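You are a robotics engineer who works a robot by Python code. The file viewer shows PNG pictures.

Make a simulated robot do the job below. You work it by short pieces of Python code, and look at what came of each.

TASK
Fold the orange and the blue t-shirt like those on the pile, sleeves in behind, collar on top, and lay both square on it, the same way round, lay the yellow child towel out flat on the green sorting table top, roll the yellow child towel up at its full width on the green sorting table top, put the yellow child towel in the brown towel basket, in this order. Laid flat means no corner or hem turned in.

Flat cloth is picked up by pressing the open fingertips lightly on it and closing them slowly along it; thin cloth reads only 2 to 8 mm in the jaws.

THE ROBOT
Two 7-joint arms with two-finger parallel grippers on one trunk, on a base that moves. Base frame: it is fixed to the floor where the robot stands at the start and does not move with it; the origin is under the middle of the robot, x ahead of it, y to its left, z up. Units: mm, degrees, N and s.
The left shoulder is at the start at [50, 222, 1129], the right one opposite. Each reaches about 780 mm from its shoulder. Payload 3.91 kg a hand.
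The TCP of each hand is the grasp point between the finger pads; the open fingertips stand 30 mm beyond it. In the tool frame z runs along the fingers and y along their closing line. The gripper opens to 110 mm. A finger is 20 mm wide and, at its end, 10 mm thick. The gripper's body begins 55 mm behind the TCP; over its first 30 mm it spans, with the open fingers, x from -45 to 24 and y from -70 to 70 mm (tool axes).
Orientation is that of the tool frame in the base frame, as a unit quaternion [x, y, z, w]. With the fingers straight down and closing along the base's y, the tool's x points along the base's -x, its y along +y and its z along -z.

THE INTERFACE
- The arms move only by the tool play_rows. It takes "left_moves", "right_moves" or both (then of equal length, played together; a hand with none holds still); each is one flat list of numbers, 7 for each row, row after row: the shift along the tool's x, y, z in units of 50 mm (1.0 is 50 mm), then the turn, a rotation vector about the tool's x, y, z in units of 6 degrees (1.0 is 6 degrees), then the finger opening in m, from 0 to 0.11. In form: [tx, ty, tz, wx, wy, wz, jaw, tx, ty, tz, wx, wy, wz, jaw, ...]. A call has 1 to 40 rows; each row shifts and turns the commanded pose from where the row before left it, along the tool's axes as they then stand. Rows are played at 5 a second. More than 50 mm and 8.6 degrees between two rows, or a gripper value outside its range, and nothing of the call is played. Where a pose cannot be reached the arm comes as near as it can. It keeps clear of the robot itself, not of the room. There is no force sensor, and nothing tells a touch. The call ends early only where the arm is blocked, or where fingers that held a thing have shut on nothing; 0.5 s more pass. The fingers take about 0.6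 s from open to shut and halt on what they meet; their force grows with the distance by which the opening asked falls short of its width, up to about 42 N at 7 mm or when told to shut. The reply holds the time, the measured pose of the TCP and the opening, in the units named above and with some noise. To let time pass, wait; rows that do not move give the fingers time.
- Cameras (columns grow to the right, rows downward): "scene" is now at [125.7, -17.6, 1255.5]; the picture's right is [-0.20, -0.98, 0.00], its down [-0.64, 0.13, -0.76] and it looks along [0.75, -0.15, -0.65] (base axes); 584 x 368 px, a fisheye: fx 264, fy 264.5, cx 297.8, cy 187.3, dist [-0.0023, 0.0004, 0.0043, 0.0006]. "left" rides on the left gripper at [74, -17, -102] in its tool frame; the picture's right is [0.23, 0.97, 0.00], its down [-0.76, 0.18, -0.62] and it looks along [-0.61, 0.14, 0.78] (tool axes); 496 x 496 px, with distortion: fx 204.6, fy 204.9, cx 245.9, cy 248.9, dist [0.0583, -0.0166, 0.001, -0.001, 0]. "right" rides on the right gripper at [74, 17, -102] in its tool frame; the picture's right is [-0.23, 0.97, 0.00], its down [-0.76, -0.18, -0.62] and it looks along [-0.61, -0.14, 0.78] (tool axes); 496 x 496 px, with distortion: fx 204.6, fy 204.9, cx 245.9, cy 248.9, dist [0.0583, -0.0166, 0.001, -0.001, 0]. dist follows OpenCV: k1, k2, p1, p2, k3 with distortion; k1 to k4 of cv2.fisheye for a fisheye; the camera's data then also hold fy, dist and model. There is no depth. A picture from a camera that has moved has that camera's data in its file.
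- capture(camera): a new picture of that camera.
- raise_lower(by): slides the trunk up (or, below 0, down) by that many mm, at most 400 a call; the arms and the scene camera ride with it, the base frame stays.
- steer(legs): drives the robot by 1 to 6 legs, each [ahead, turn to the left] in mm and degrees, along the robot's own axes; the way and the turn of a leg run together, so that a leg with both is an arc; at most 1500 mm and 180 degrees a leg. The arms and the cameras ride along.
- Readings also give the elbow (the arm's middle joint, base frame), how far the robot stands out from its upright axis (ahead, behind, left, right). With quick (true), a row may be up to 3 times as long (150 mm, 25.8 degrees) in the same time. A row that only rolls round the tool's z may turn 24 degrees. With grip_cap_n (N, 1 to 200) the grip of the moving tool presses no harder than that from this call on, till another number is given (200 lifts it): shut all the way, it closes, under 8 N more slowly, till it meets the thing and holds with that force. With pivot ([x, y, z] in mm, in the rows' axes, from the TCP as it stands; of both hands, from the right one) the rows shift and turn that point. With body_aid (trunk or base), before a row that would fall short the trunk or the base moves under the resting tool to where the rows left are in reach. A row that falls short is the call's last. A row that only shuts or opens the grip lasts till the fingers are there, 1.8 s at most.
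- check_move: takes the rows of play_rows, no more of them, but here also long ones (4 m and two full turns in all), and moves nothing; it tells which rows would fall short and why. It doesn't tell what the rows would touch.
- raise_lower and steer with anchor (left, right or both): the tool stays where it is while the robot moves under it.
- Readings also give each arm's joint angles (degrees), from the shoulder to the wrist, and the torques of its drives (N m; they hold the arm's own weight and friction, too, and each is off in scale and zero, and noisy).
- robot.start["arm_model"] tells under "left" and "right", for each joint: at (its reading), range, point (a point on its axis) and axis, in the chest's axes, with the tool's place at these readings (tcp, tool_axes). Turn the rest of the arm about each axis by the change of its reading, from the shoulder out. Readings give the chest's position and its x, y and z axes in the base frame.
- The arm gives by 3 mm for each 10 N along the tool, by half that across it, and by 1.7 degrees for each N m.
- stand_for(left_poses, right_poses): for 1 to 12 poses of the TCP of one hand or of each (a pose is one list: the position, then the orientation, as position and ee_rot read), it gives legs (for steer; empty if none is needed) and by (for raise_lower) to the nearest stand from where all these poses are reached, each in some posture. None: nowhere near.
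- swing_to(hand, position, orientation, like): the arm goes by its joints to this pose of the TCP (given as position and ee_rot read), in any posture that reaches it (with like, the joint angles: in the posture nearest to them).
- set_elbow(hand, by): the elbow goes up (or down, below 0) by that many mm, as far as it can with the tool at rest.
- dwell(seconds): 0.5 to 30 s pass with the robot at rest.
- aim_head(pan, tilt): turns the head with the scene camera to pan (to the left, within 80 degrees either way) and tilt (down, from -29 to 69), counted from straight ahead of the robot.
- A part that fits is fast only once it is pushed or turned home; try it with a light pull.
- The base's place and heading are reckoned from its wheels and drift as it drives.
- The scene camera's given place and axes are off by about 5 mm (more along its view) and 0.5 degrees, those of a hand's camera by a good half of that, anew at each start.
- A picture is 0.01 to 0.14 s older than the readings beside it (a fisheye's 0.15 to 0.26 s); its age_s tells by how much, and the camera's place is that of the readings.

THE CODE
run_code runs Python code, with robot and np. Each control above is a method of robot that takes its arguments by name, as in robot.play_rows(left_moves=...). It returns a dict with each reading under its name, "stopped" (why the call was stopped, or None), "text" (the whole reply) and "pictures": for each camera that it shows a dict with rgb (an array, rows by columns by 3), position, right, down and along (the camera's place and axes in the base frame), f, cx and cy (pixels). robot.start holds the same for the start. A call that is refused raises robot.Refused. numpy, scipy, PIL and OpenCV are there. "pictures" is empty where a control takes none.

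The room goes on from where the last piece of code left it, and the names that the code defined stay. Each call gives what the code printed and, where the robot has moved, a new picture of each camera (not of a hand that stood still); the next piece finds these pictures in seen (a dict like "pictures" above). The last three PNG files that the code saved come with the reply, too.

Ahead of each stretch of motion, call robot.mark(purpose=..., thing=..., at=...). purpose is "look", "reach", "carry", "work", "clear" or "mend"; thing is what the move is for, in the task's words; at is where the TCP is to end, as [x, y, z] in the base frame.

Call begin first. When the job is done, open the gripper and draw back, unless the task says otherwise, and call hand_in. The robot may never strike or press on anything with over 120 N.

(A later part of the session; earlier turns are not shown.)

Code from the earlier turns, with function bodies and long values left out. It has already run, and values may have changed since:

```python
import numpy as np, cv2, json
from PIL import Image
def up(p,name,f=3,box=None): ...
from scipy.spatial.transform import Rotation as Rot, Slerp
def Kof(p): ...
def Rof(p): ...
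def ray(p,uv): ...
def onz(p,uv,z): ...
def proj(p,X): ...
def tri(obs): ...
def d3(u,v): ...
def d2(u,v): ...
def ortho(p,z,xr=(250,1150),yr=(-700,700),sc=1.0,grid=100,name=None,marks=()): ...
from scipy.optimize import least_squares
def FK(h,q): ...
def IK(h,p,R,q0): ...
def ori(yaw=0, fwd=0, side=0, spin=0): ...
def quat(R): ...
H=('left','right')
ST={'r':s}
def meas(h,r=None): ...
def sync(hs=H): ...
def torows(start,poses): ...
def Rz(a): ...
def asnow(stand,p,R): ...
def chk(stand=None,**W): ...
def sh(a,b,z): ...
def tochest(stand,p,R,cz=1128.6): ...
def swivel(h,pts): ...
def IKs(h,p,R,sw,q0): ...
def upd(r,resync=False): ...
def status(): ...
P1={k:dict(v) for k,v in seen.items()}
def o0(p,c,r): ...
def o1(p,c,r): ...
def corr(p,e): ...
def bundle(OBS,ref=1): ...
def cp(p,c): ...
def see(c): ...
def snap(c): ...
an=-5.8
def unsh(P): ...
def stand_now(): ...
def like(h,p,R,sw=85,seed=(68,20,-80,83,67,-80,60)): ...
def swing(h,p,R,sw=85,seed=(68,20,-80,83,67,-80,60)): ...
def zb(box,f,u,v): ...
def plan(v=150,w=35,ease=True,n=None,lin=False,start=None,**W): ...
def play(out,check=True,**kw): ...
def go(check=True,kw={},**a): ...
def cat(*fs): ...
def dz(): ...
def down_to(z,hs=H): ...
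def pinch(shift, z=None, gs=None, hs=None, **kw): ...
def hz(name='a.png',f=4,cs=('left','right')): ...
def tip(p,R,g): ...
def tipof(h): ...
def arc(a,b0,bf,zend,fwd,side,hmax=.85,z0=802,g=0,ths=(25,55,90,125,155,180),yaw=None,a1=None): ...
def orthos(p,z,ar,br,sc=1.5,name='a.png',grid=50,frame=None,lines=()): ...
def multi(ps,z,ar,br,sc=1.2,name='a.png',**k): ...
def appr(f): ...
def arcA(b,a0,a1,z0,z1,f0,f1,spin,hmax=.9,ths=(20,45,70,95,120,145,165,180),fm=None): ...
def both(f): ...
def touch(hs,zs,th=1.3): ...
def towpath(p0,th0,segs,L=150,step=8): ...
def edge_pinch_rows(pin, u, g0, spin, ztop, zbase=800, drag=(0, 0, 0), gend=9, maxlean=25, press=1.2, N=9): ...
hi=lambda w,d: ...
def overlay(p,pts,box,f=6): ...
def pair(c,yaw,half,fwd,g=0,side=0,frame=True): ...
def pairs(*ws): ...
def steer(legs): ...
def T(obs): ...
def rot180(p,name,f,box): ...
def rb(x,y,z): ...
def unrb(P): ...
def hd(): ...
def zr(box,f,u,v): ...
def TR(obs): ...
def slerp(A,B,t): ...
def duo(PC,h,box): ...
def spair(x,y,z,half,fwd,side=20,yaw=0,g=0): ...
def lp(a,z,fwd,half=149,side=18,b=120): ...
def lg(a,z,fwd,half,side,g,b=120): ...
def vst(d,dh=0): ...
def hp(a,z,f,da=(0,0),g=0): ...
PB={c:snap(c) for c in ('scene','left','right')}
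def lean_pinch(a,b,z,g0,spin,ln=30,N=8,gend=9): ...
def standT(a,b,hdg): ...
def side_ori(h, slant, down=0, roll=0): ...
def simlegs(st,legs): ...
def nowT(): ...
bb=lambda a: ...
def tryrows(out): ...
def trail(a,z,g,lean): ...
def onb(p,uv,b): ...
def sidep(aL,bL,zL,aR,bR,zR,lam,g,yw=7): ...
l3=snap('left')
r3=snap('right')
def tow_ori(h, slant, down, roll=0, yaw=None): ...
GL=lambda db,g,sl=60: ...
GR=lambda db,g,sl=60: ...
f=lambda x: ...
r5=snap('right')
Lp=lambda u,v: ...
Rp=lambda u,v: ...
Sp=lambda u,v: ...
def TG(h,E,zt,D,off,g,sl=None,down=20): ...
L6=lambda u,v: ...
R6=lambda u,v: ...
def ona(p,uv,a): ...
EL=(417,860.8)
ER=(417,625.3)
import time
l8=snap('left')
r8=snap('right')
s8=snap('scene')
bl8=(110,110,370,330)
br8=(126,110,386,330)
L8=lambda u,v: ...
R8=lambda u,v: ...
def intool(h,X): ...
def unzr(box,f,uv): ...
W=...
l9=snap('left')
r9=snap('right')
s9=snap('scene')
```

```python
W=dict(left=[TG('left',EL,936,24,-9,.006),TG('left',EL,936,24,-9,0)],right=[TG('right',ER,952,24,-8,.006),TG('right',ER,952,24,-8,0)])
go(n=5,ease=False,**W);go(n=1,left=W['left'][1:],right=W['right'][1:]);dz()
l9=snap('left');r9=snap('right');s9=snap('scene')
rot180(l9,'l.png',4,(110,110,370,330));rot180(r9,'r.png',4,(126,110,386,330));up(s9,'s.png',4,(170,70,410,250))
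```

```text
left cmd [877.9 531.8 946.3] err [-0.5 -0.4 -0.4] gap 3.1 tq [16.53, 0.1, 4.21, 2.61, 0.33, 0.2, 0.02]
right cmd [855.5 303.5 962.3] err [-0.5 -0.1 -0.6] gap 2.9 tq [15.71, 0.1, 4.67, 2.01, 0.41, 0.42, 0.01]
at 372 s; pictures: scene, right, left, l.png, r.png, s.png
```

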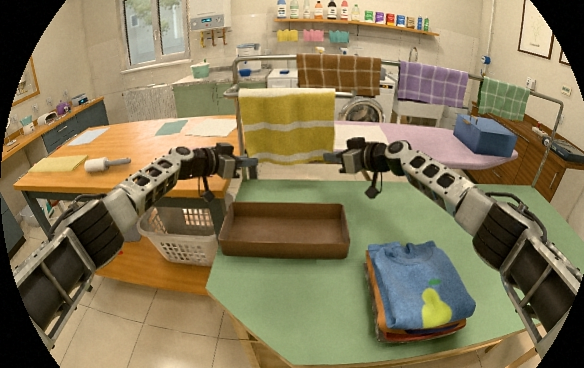

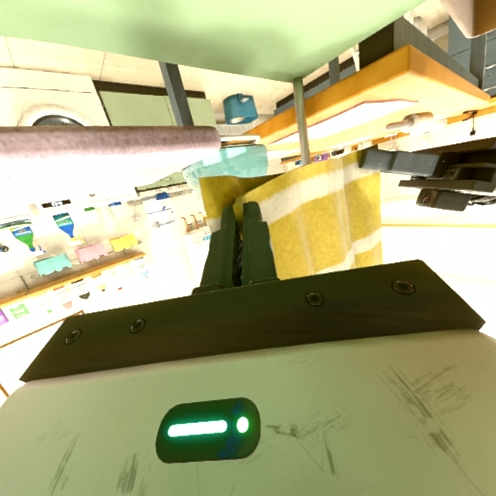

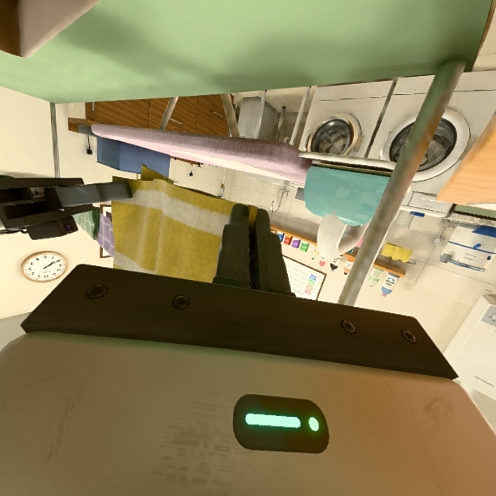

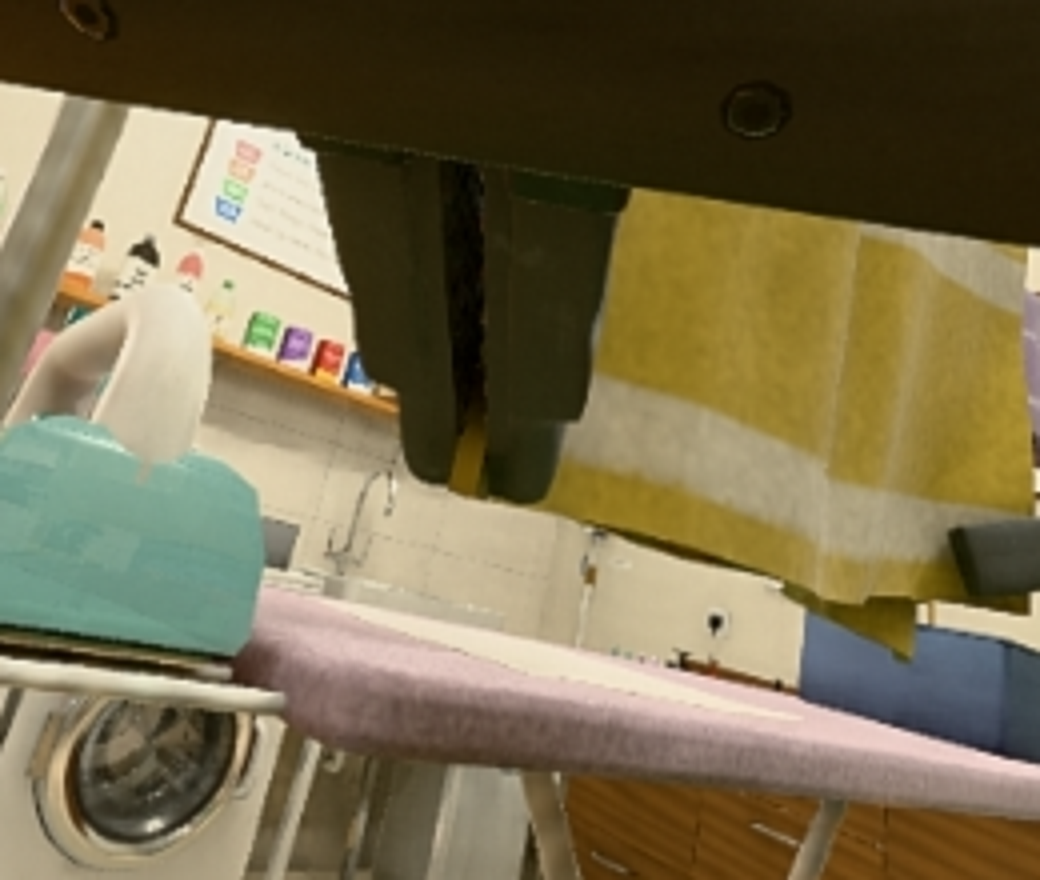

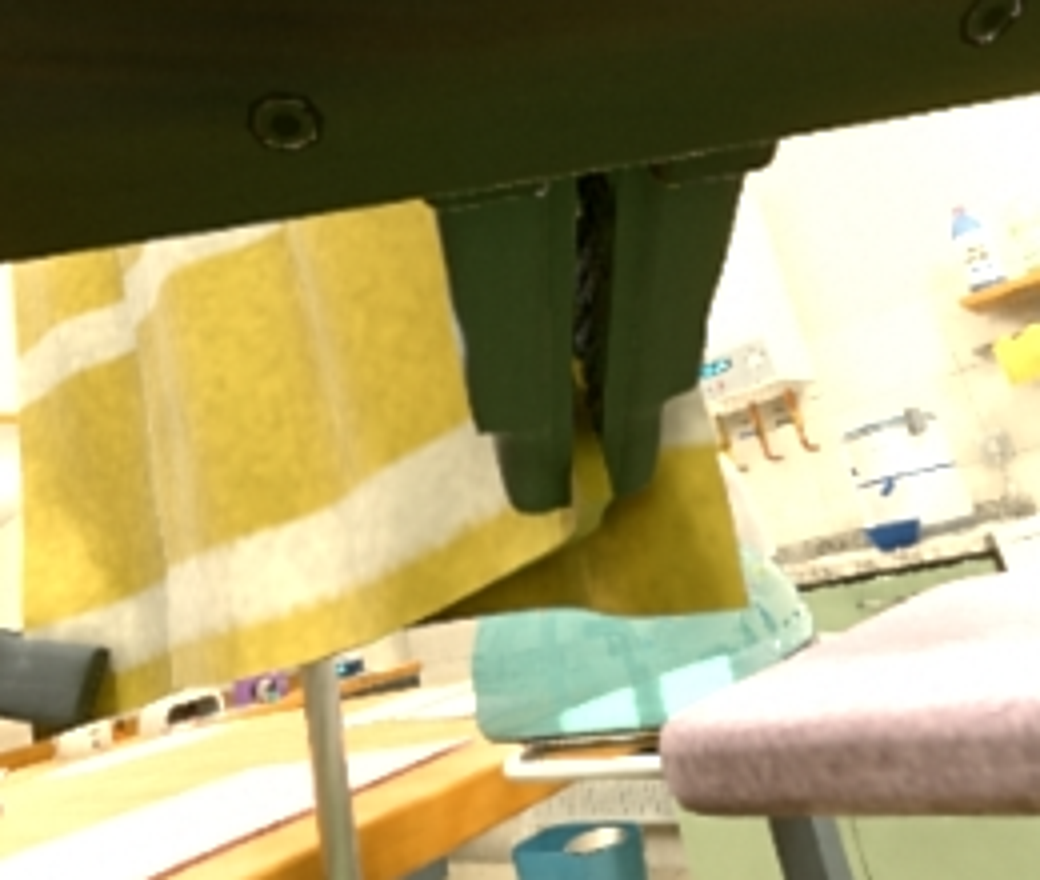

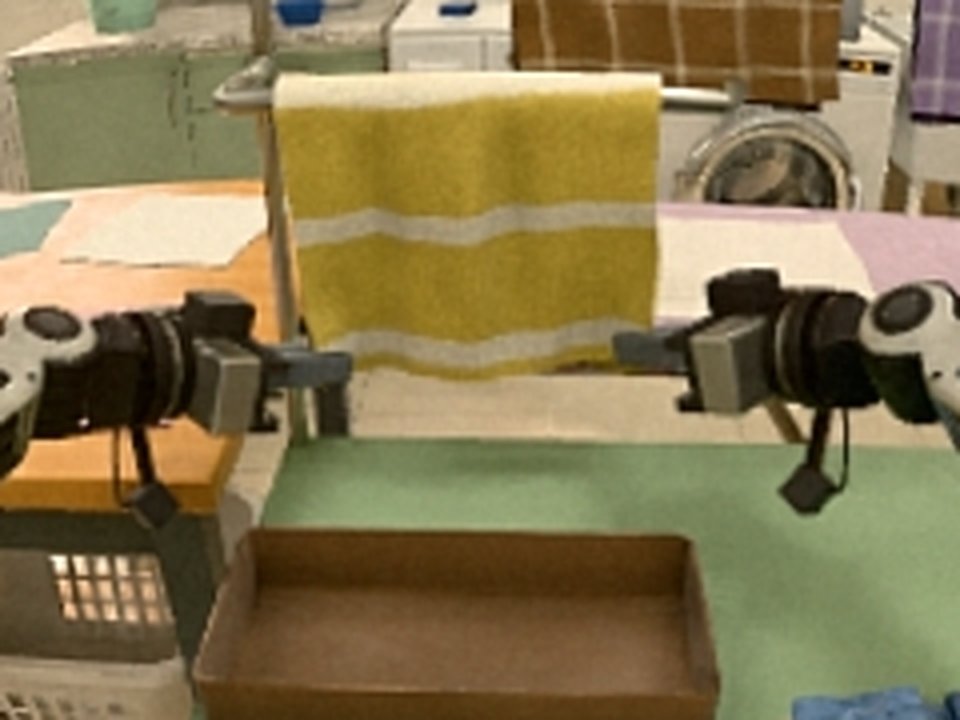

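```python
def ori2(h,slant,down,spin,yaw=None):
    return tow_ori(h,slant,down,0,yaw)@Rz(-spin if h=='left' else spin)
def tp(a,b,z,half,slant,down,spin,g=0,dzr=0,yaw=0):
    c=sh(a,b,z);e=Rz(an+yaw)@np.array([0,1.,0])
    return tip(c+e*half,ori2('left',slant,down,spin,an+yaw),g),tip(c-e*half+[0,0,dzr],ori2('right',slant,down,spin,an+yaw),g)
# the rigid 90 degree roll in these terms
Rf=tow_ori('left',50,20,90);f=Rz(-an)@Rf[:,2];sl=np.degrees(np.arctan2(-f[1],f[0]));dn=np.degrees(np.arcsin(-f[2]))
print(sl,dn,Rot.from_matrix(tow_ori('left',sl,dn).T@Rf).as_rotvec(degrees=True))
print([unsh(tipof(h)).round(1) for h in H])
ws=[tp(385,742,950,96,50,20,10,0,14),tp(305,740,1030,98,60,22,40,0,10),tp(250,738,1150,99,68,22,70,0,6),tp(215,736,1280,99,72,18,85,0,3),tp(165,734,1375,99,75,12,90),tp(95,730,1390,99,80,12,90)]
o=plan(v=130,w=40,**pairs(*ws));print(len(o['left']),tryrows(o))
```

```text
115.41376688004925 37.158554144051585 [   0.    0. -106.]
[array([427.6, 837.5, 936. ]), array([428.3, 647.9, 952. ])]
24 every row is in reach
at 372 s; pictures: scene
```

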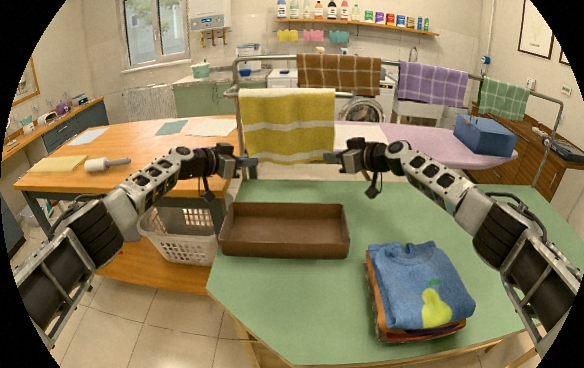

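```python
robot.mark(purpose="carry",thing="yellow child towel",at=list(sh(95,830,1390)))
go(v=140,w=45,**pairs(*ws[:3]));dz()
s=snap('scene');up(s,'s.png',2)
```

```text
left cmd [ 711.2  554.2 1161.2] err [-1.3 -1.7  0.5] gap 2.6 tq [13.1, 1.31, 8.26, -2.13, 0.25, 0.65, 0.21]
right cmd [ 686.   305.8 1167.2] err [-1.1  1.9 -0.8] gap 2.9 tq [12.68, 0.09, 6.76, -2.11, 0.3, 0.65, 0.2]
at 375 s; pictures: scene, right, left, s.png
```

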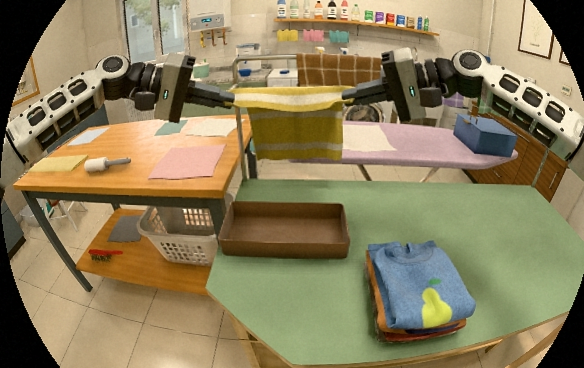

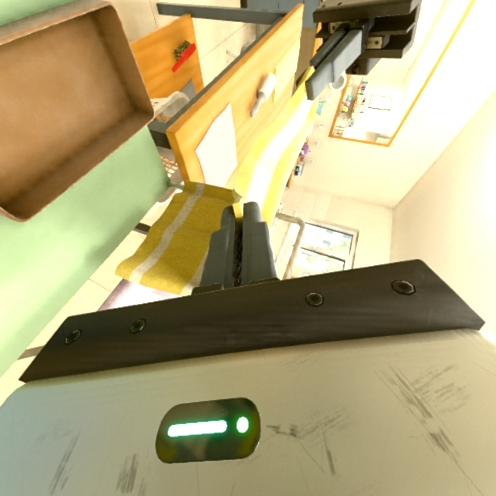

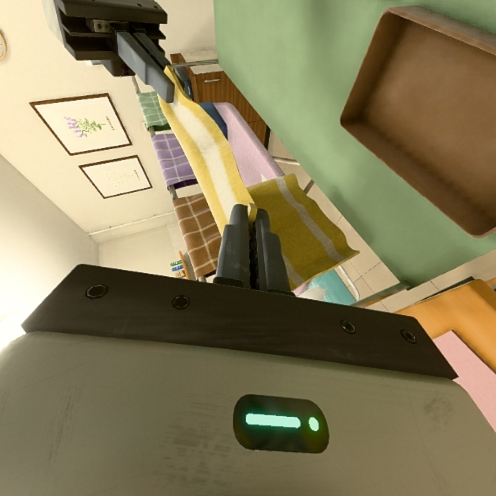

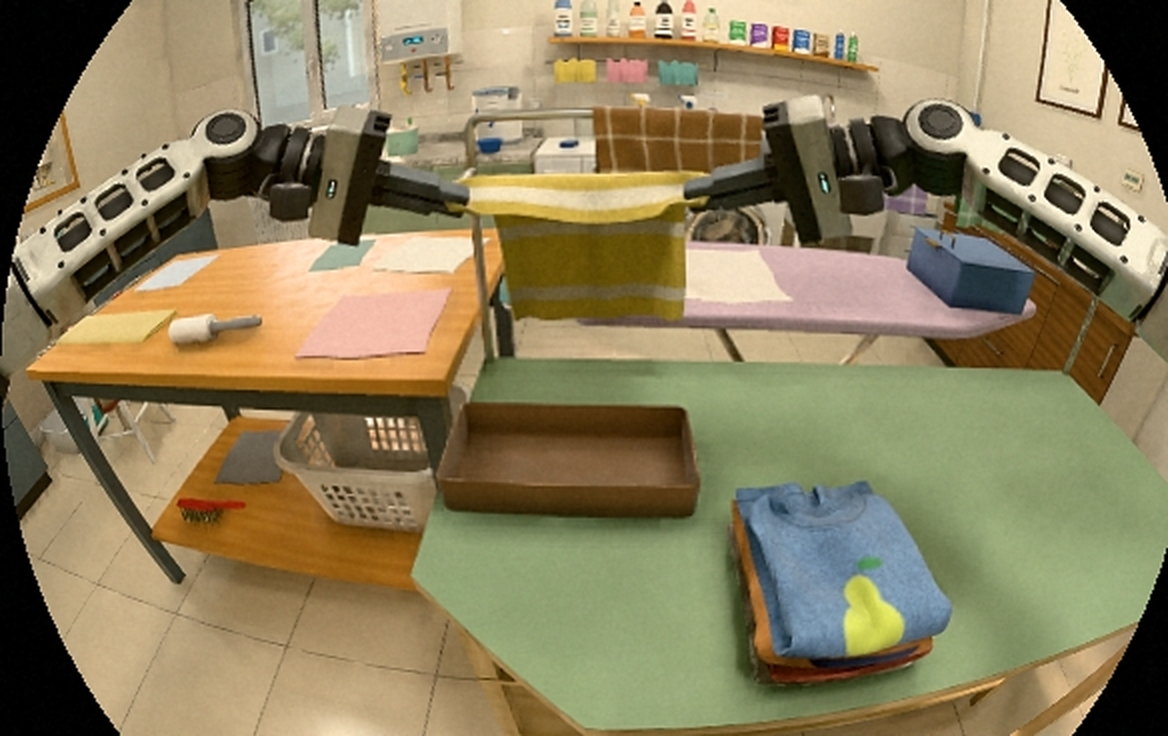

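```python
HT=93
ws=[tp(246,738,1165,94,68,22,72,0,5),tp(215,736,1280,HT,72,18,85,0,2),tp(165,734,1375,HT,75,12,90),tp(95,730,1390,HT,80,12,90)]
go(v=130,w=45,**pairs(*ws));dz()
time.sleep(2)
s=snap('scene');up(s,'s.png',2)
```

```text
left cmd [ 561.2  558.4 1396.2] err [0.9 0.2 0.1] gap 2.6 tq [10.82, -3.09, 5.78, -1.69, 0.27, 1.03, 0.07]
right cmd [ 536.6  315.9 1396.2] err [ 0.   0.7 -1. ] gap 2.9 tq [9.21, -2.85, 4.78, -2.08, 0.4, 0.97, 0.05]
at 381 s; pictures: scene, right, left, s.png
```

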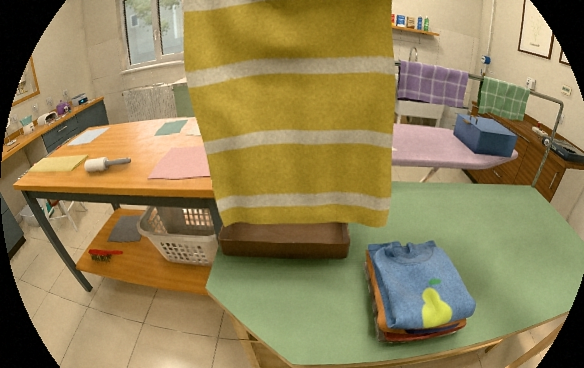

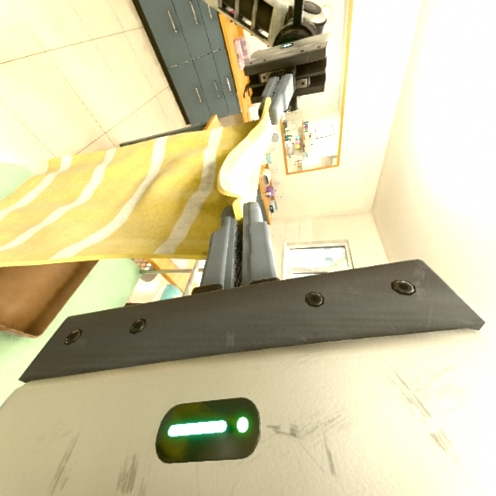

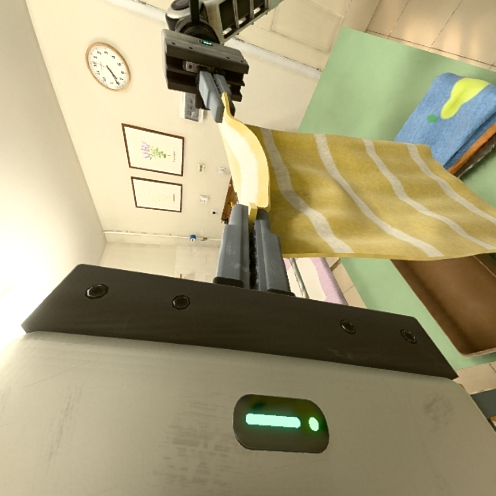

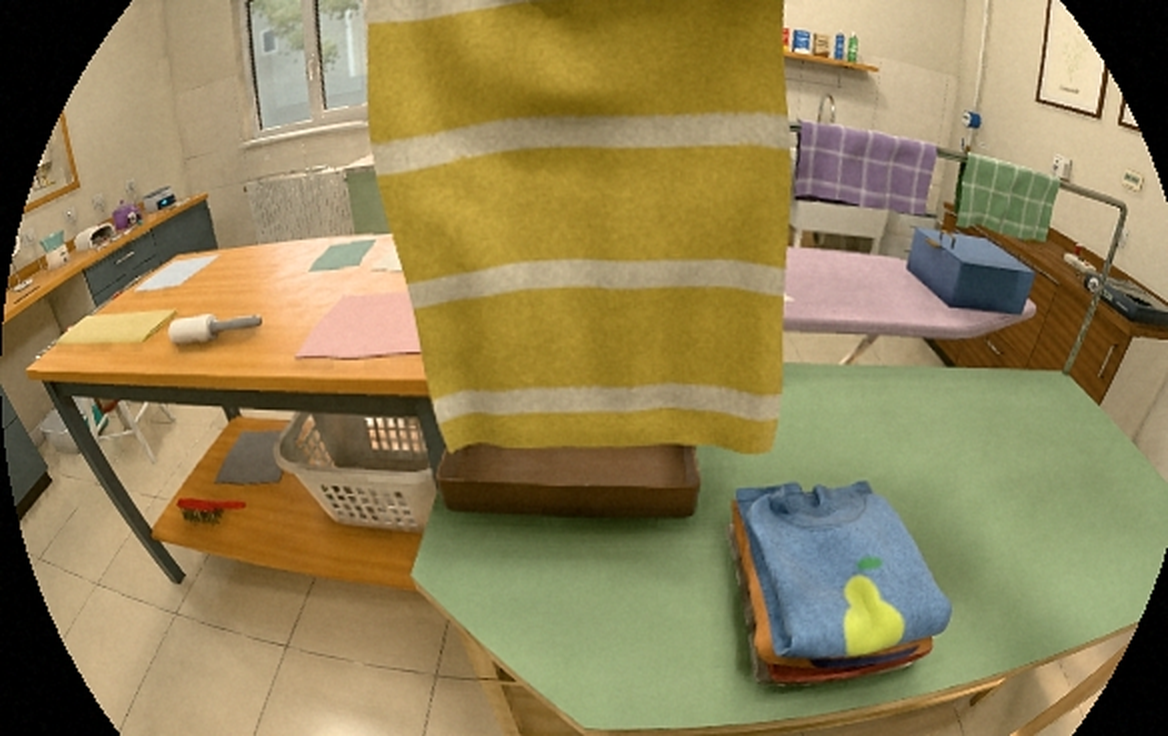

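```python
status();print(ST['r']['stands out'])
l=snap('left');r=snap('right')
print('bottom',[ona(s,zb((0,0),2,*uv),110) for uv in ((447,451),(772,452))])
multi([P1['left'],P1['right'],PB['left'],PB['right']],0,(-1600,0),(-700,1300),0.22,'f.png',grid=200)
Image.fromarray(np.hstack([l3['rgb'][::-1,::-1],r3['rgb'][::-1,::-1],r5['rgb'][::-1,::-1]])).save('h.png')
```

```text
left [562.1, 558.6, 1396.3] cmd [ 561.2  558.4 1396.2] gap 2.6 q [113.9, 47.9, -62.0, 81.3, 144.2, -67.4, 63.2] elb [404.0, 876.0, 1222.0] tq [10.82, -3.09, 5.78, -1.69, 0.27, 1.03, 0.07]
right [536.6, 316.6, 1395.2] cmd [ 536.6  315.9 1396.2] gap 2.9 q [118.0, 49.6, -67.5, 85.5, 144.6, -62.3, 65.3] elb [325.0, 11.0, 1231.0] tq [9.21, -2.85, 4.78, -2.08, 0.4, 0.97, 0.05]
t 379.2 base [127.4, 465.3, -4.5] chest [130.7, 464.5, 1127.5] head [0.0, 33.1]
[460.0, 290.0, 500.0, 510.0]
bottom [array([110. , 840.3, 982.3]), array([110. , 573.4, 986.6])]
at 383 s; pictures: f.png, h.png
```

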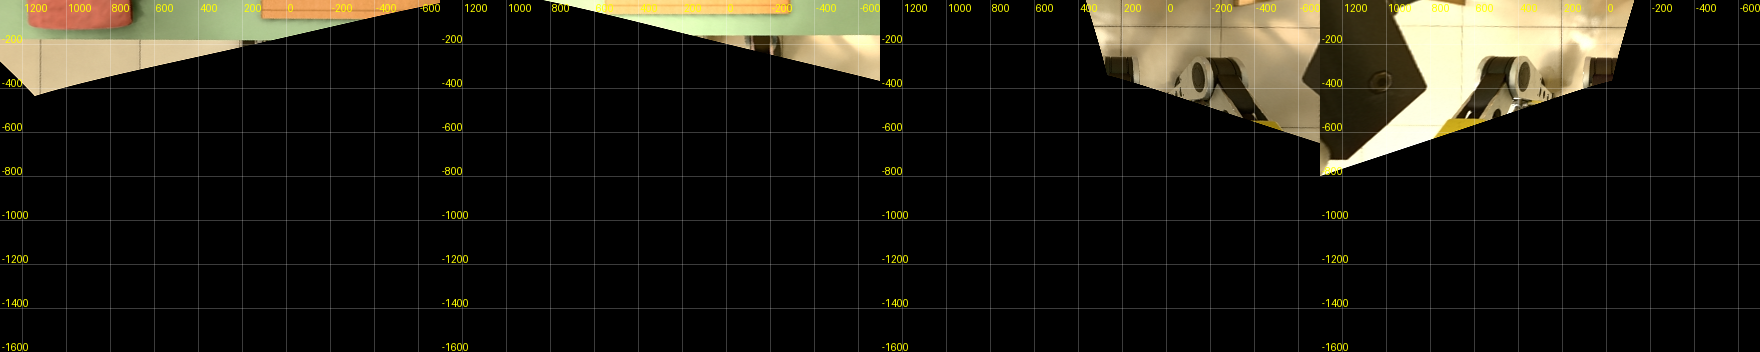

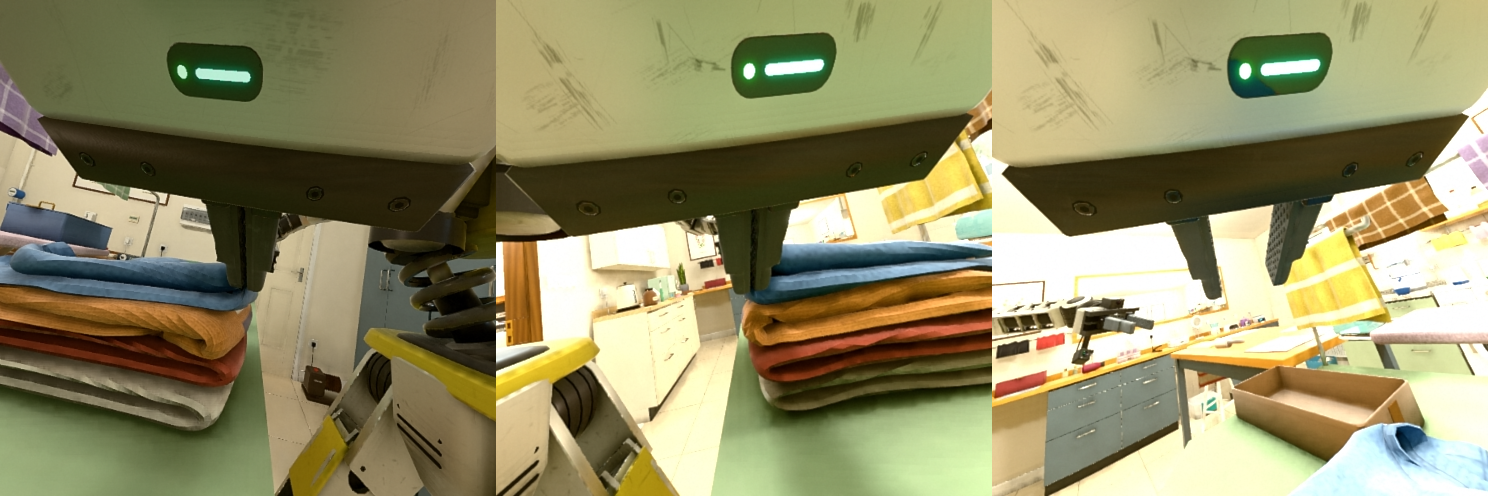

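```python
def fake(h,p,R):
    c=l if h=='left' else r;P,Rm=meas(h)[:2];d=dict(c)
    M=R@Rm.T;d['position']=p+M@(np.array(c['position'])-P)
    for k in ('right','down','along'): d[k]=M@np.array(c[k])
    return d
w=pair((60,127,1085),0,64,0)
fl=fake('left',w[0][0],w[0][1]);fr=fake('right',w[1][0],w[1][1])
print([unsh(onz(fl,zb((0,0),4,*uv),0)).round(0) for uv in ((28,230),(118,500),(255,875))],[unsh(onz(fr,zb((276,0),4,*uv),0)).round(0) for uv in ((820,222),(782,343),(785,400),(745,505))])
```

```text
[array([-950.,   90.,    0.]), array([-953., -167.,    0.]), array([-952., -713.,    0.])] [array([-952.,  145.,    0.]), array([-954.,  251.,    0.]), array([-979.,  311.,    0.]), array([-976.,  421.,    0.])]
at 383 s; pictures: none, as the robot has not moved
```

```python
goal=np.array([-300,125,0.]);st0=nowT()
f=lambda x:simlegs(st0,[(-40,0),(0,x[0]),(x[1],0),(110,goal[2]-st0[2]-x[0])])[:2]-goal[:2]
x=least_squares(f,[-90,500]).x;legs=[[-40,0],[0,round(x[0],1)],[round(x[1]),0],[110,round(goal[2]-st0[2]-x[0],1)]];print(legs,simlegs(st0,legs))
robot.mark(purpose="carry",thing="yellow child towel",at=list(sh(125,220,1390)))
steer([[float(a),float(b)] for a,b in legs]);print(nowT())
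r=upd(robot.aim_head(pan=0,tilt=54));dz()
s=snap('scene');up(s,'s.png',2)
multi([s],800,(-150,620),(-400,950),0.9,'o.png')
```

```text
[[-40, 0], [0, np.float64(-91.4)], [519, 0], [110, np.float64(90.1)]] [-299.9  125.    -0. ]
['robot x, y, heading: [89.5, -133.8, -4.1]']
[-308.3  116.6    1.7]
left cmd [ 522.8  -36.6 1396.8] err [-0.2  0.2  0.1] gap 2.6 tq [10.62, -2.34, 5.83, -1.49, 0.25, 0.91, 0.1]
right cmd [ 497.8 -278.9 1395.3] err [0.  0.2 0. ] gap 2.9 tq [9.54, -2.79, 4.99, -1.83, 0.31, 0.88, -0.05]
at 396 s; pictures: scene, right, left, s.png, o.png
```

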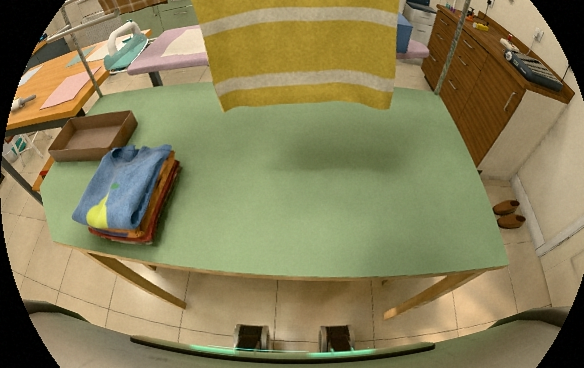

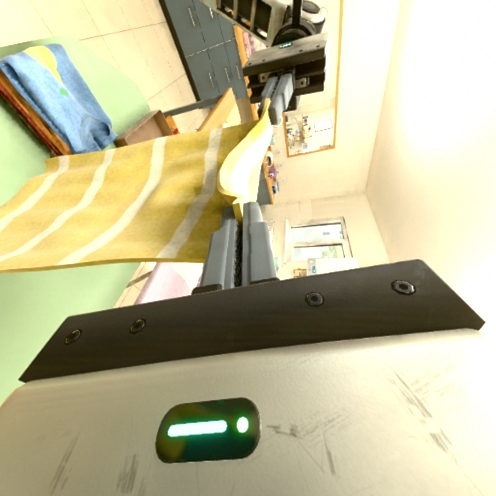

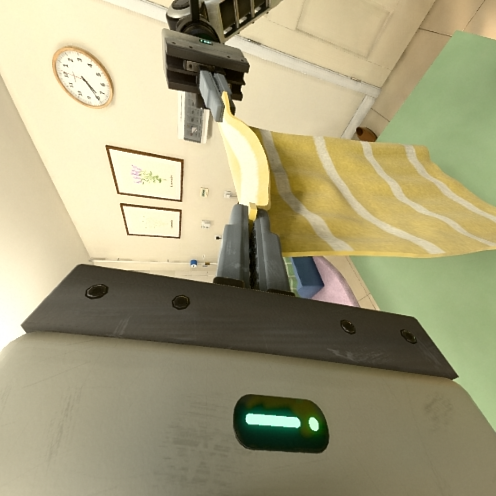

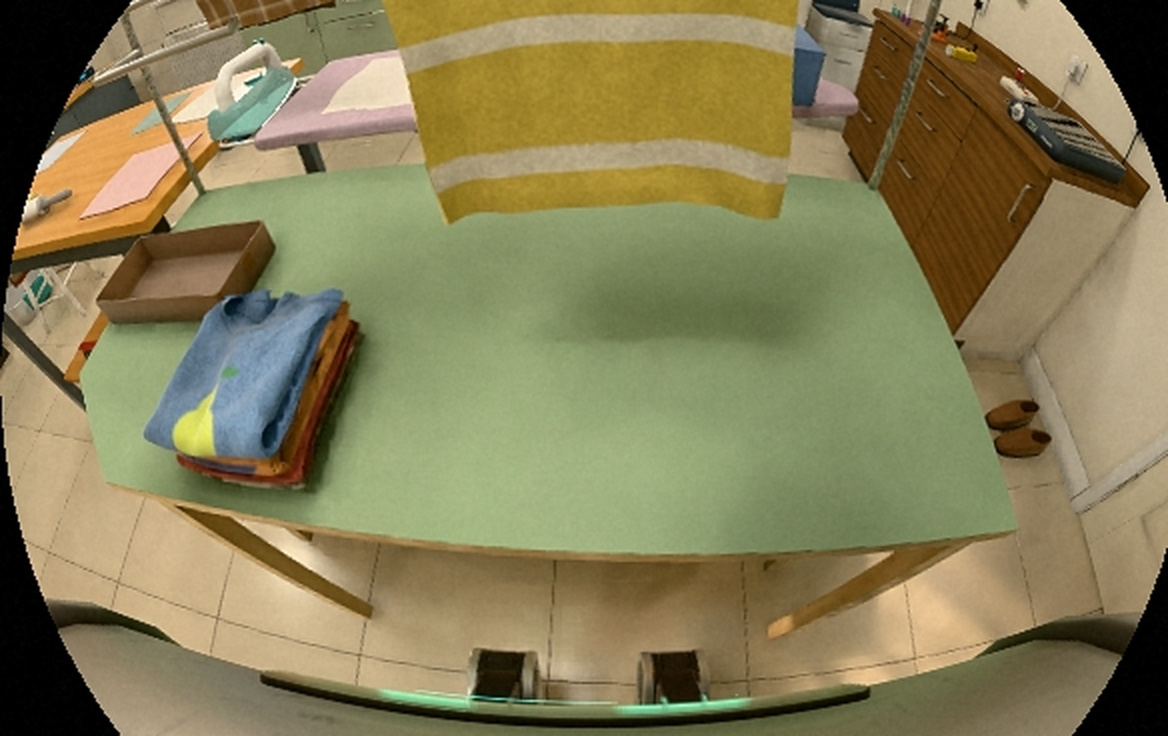

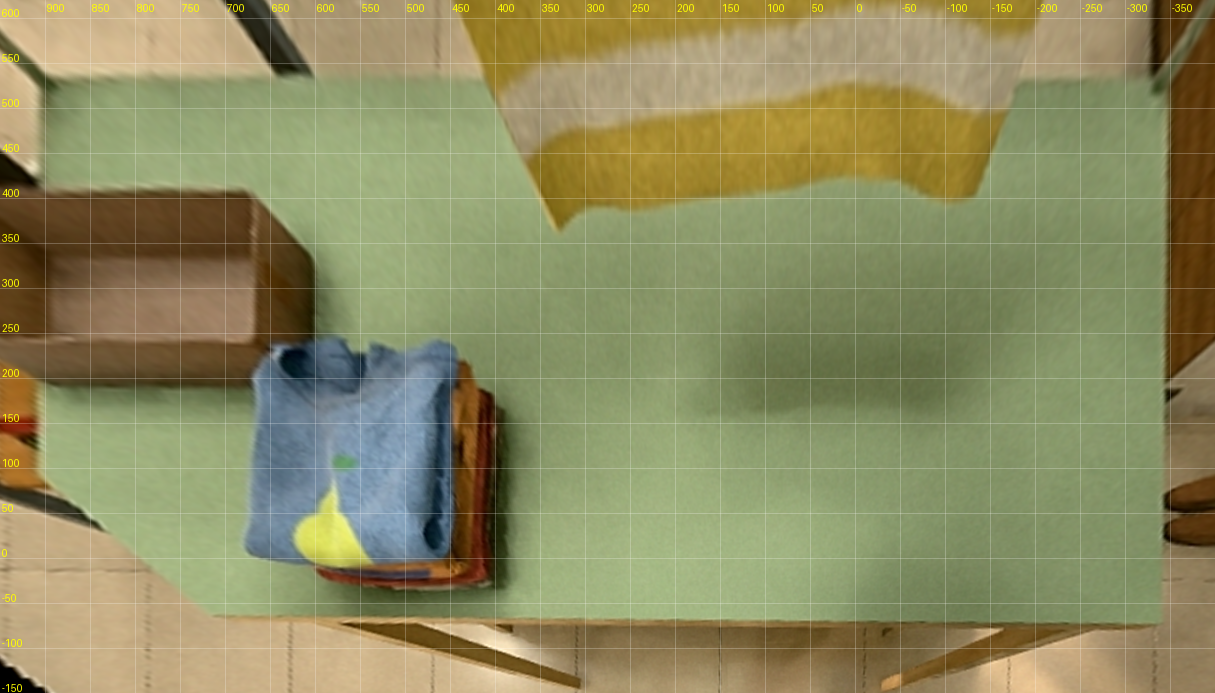

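```python
Pm=sh(-68,125,0);an=an-0.55;O=Pm-Rz(an)@np.array([-40,125,0.]);ea=Rz(an)@np.array([1.,0,0]);eb=Rz(an)@np.array([0,1.,0])
print(an,O,nowT(),[unsh(tipof(h)).round(1) for h in H])
l=snap('left');r=snap('right')
up(l,'l.png',4,(300,100,496,280));up(r,'r.png',4,(0,120,196,300))
print('BL',T([(r,(50,157)),(s,zb((0,0),2,450,223))]),'BR',T([(l,(428,146)),(s,zb((0,0),2,778,217))]))
```

```text
-6.35 [ 356.6 -277.4    0. ] [-280.3  114.3    2.2] [array([ 144.2,  228.9, 1390.7]), array([ 145.2,   43.1, 1389.1])]
BL (array([ 124.8,  231. , 1010. ]), [2.6, 2.6]) BR (array([ 128.4,    0.8, 1014.9]), [9.0, 9.0])
at 396 s; pictures: l.png, r.png
```

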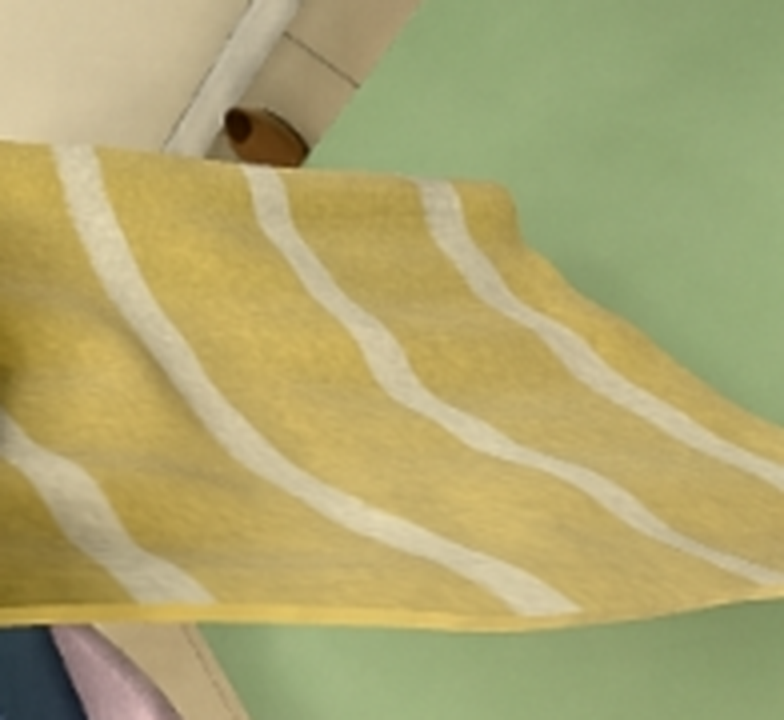

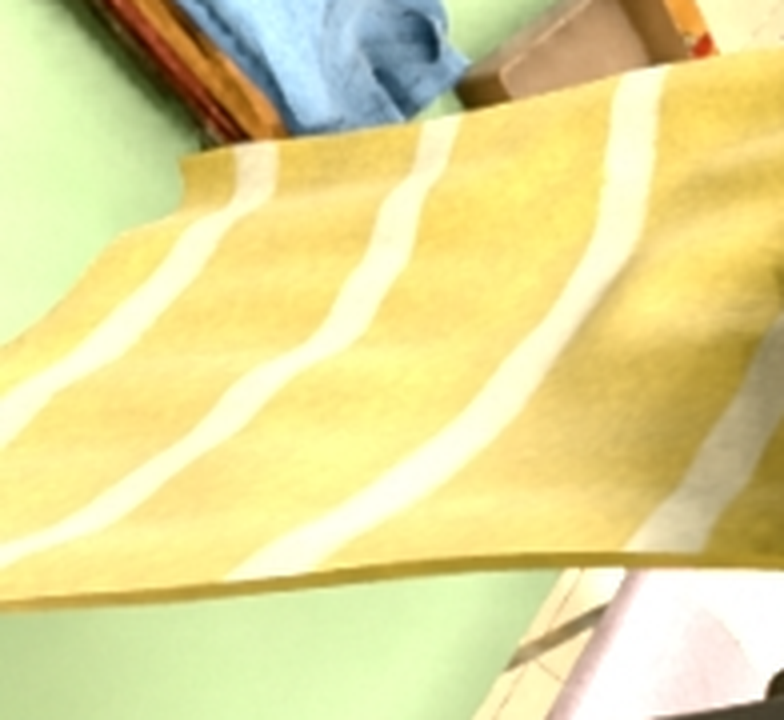

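```python
CB=96;HT=92.5
w1=[tp(300,118,1320,HT,66,16,90,yaw=1.5),tp(455,CB+17,1212,HT,52,20,90,yaw=3)]
w2=[tp(448,CB+17,1185,HT,52,20,90,yaw=3),tp(400,CB+14,1150,HT,56,22,90,yaw=3),tp(310,CB+9,1065,HT,68,28,93,yaw=3),tp(210,CB+5,965,HT,85,36,97,yaw=3),tp(115,CB+2,875,HT,102,44,101,yaw=3),tp(62,CB,832,HT,110,49,103,yaw=3),tp(34,CB,816,HT,112,50,104,yaw=3)]
o1=plan(v=130,w=40,**pairs(*w1));o=cat(dict(rows=o1),dict(v=140,w=40,**pairs(*w2)));print(len(o1['left']),len(o['left']),tryrows(o))
```

```text
15 36 every row is in reach
at 396 s; pictures: scene
```

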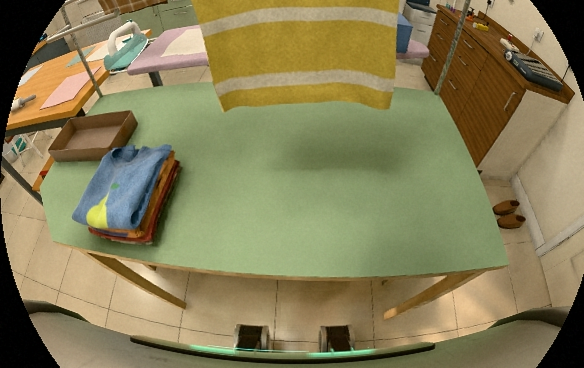

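```python
robot.mark(purpose="carry",thing="yellow child towel",at=list(sh(34,CB+HT,816)))
play(o);dz()
s=snap('scene');up(s,'s.png',2)
multi([s],803,(-80,560),(-150,400),1.5,'o.png')
hz('h.png',3)
```

```text
left cmd [414.7 -76.  839. ] err [-1.1  0.2  0.2] gap 2.6 tq [9.79, 0.86, 6.76, 2.01, 0.28, 0.08, -0.02]
right cmd [ 401.8 -296.4  839. ] err [-0.2 -0.7  0.3] gap 2.9 tq [8.72, 1.09, 5.56, 1.37, 0.53, -0.01, 0.0]
at 404 s; pictures: scene, right, left, s.png, o.png, h.png
```

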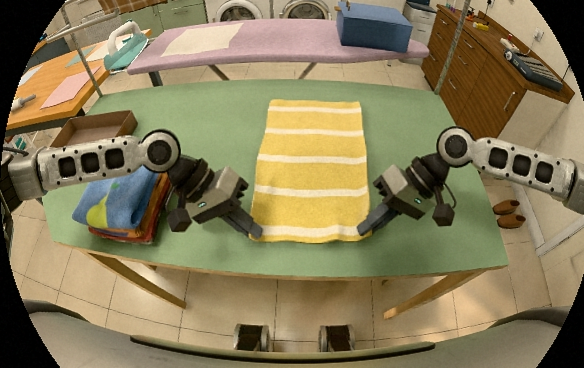

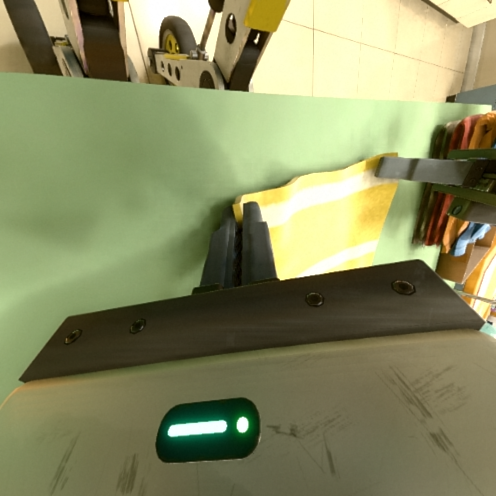

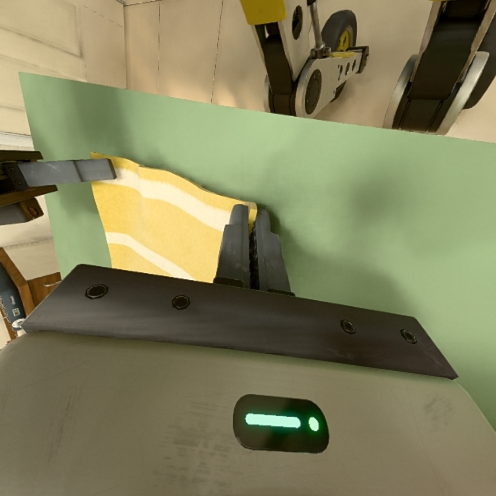

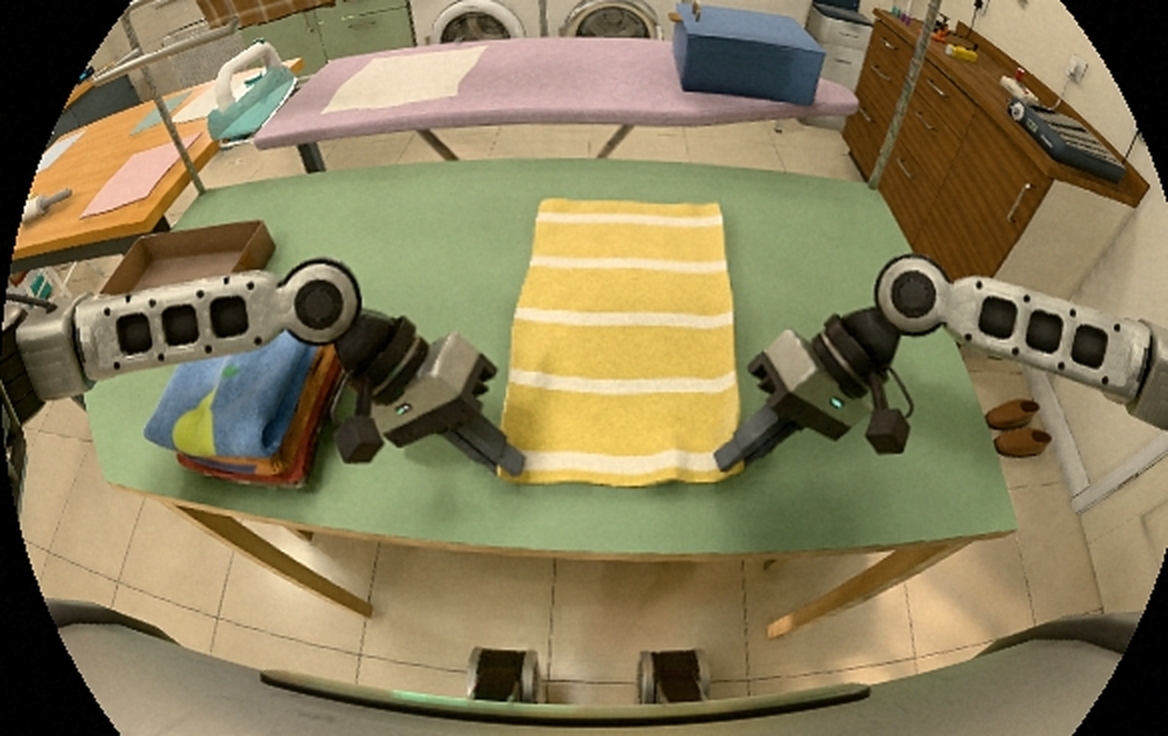

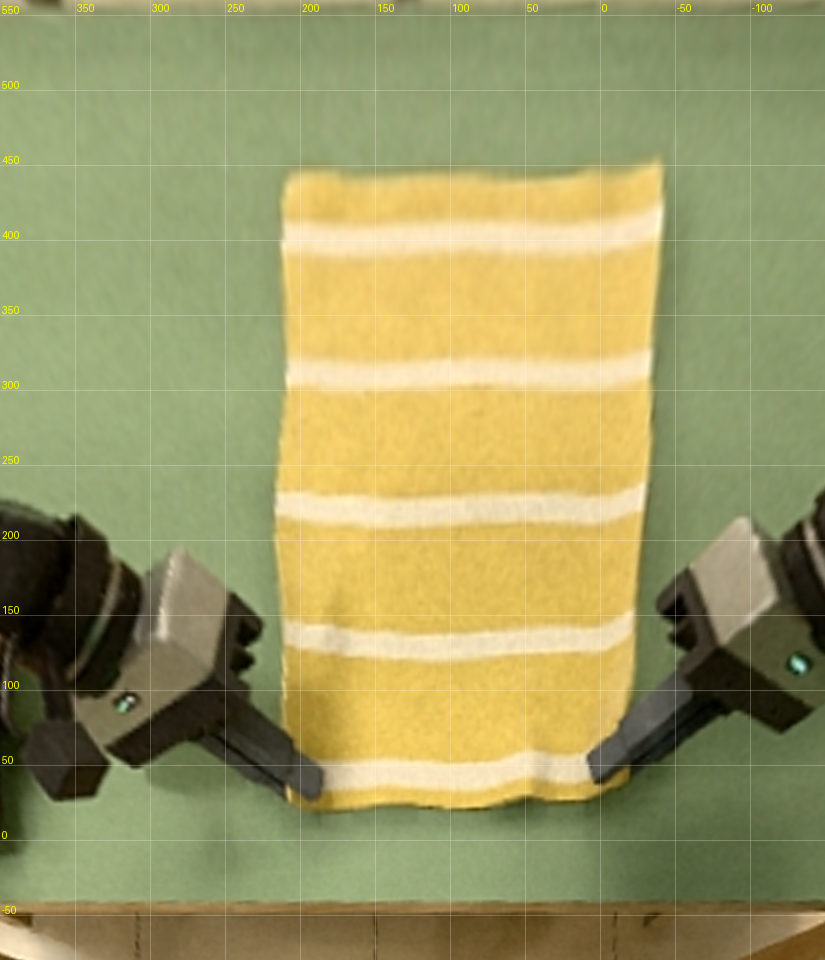

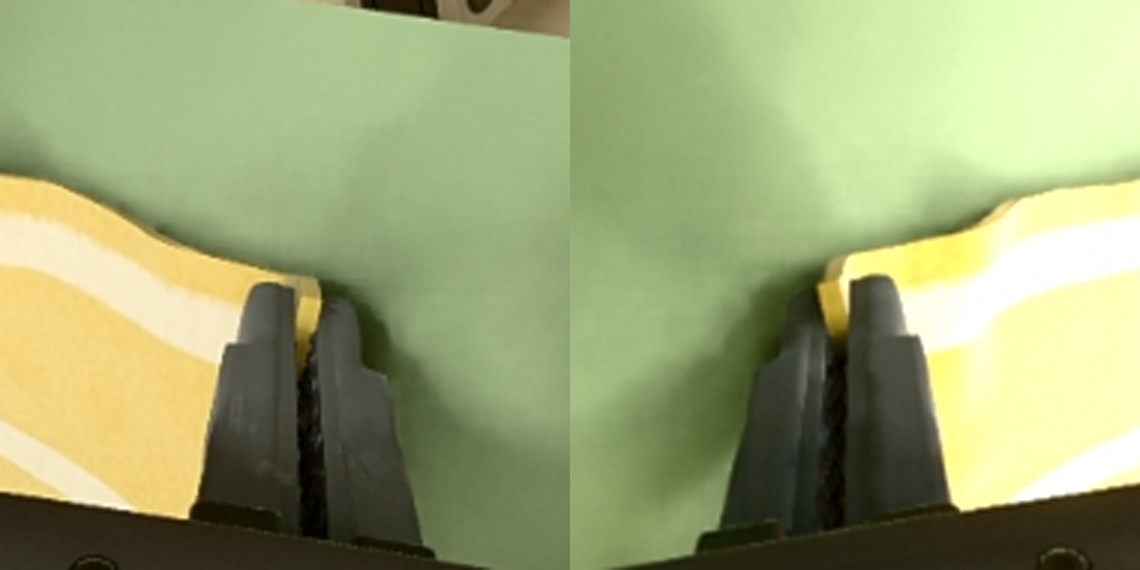

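```python
def shifted(w,d): return (w[0]+d,w[1],w[2])
def rel(out,up_,g,dn=50,sl=112,sp=104):
    w=tp(33,CB,814+up_,HT+out,sl,dn,sp,g,yaw=3);return w
# keep the lower finger where it is while opening: the centre moves up and inward
A1=dict(v=40,**pairs(rel(2,0,0),rel(-1,3.5,.014,54,108,102),rel(20,1.5,.014,62,104,100),rel(42,2,.014,68,100,97)))
CT=92
A2=dict(v=160,w=55,**pairs(rel(46,35,.02,72,98,95),pair((32,CT,905),0,112,4,.034)))
o=cat(A1,A2);print(len(o['left']),tryrows(o))
robot.mark(purpose="clear",thing="yellow child towel",at=list(sh(32,CT+112,905)))
play(o);dz()
time.sleep(2)
s=snap('scene');l=snap('left');r=snap('right')
multi([s],803,(-80,560),(-150,400),1.5,'o.png')
multi([l,r],803,(-30,200),(-70,250),2.5,'o2.png',grid=25)
```

```text
21 every row is in reach
left cmd [408.9 -78.  934.9] err [ 0.1 -0.4  0.2] gap 34.8 tq [10.81, 0.55, 6.44, -0.12, -0.11, -0.03, 0.01]
right cmd [ 384.1 -300.6  934.9] err [ 0.4 -0.9 -0. ] gap 32.9 tq [7.95, -0.5, 5.08, -0.67, -0.06, 0.0, 0.03]
at 409 s; pictures: scene, right, left, o.png, o2.png
```

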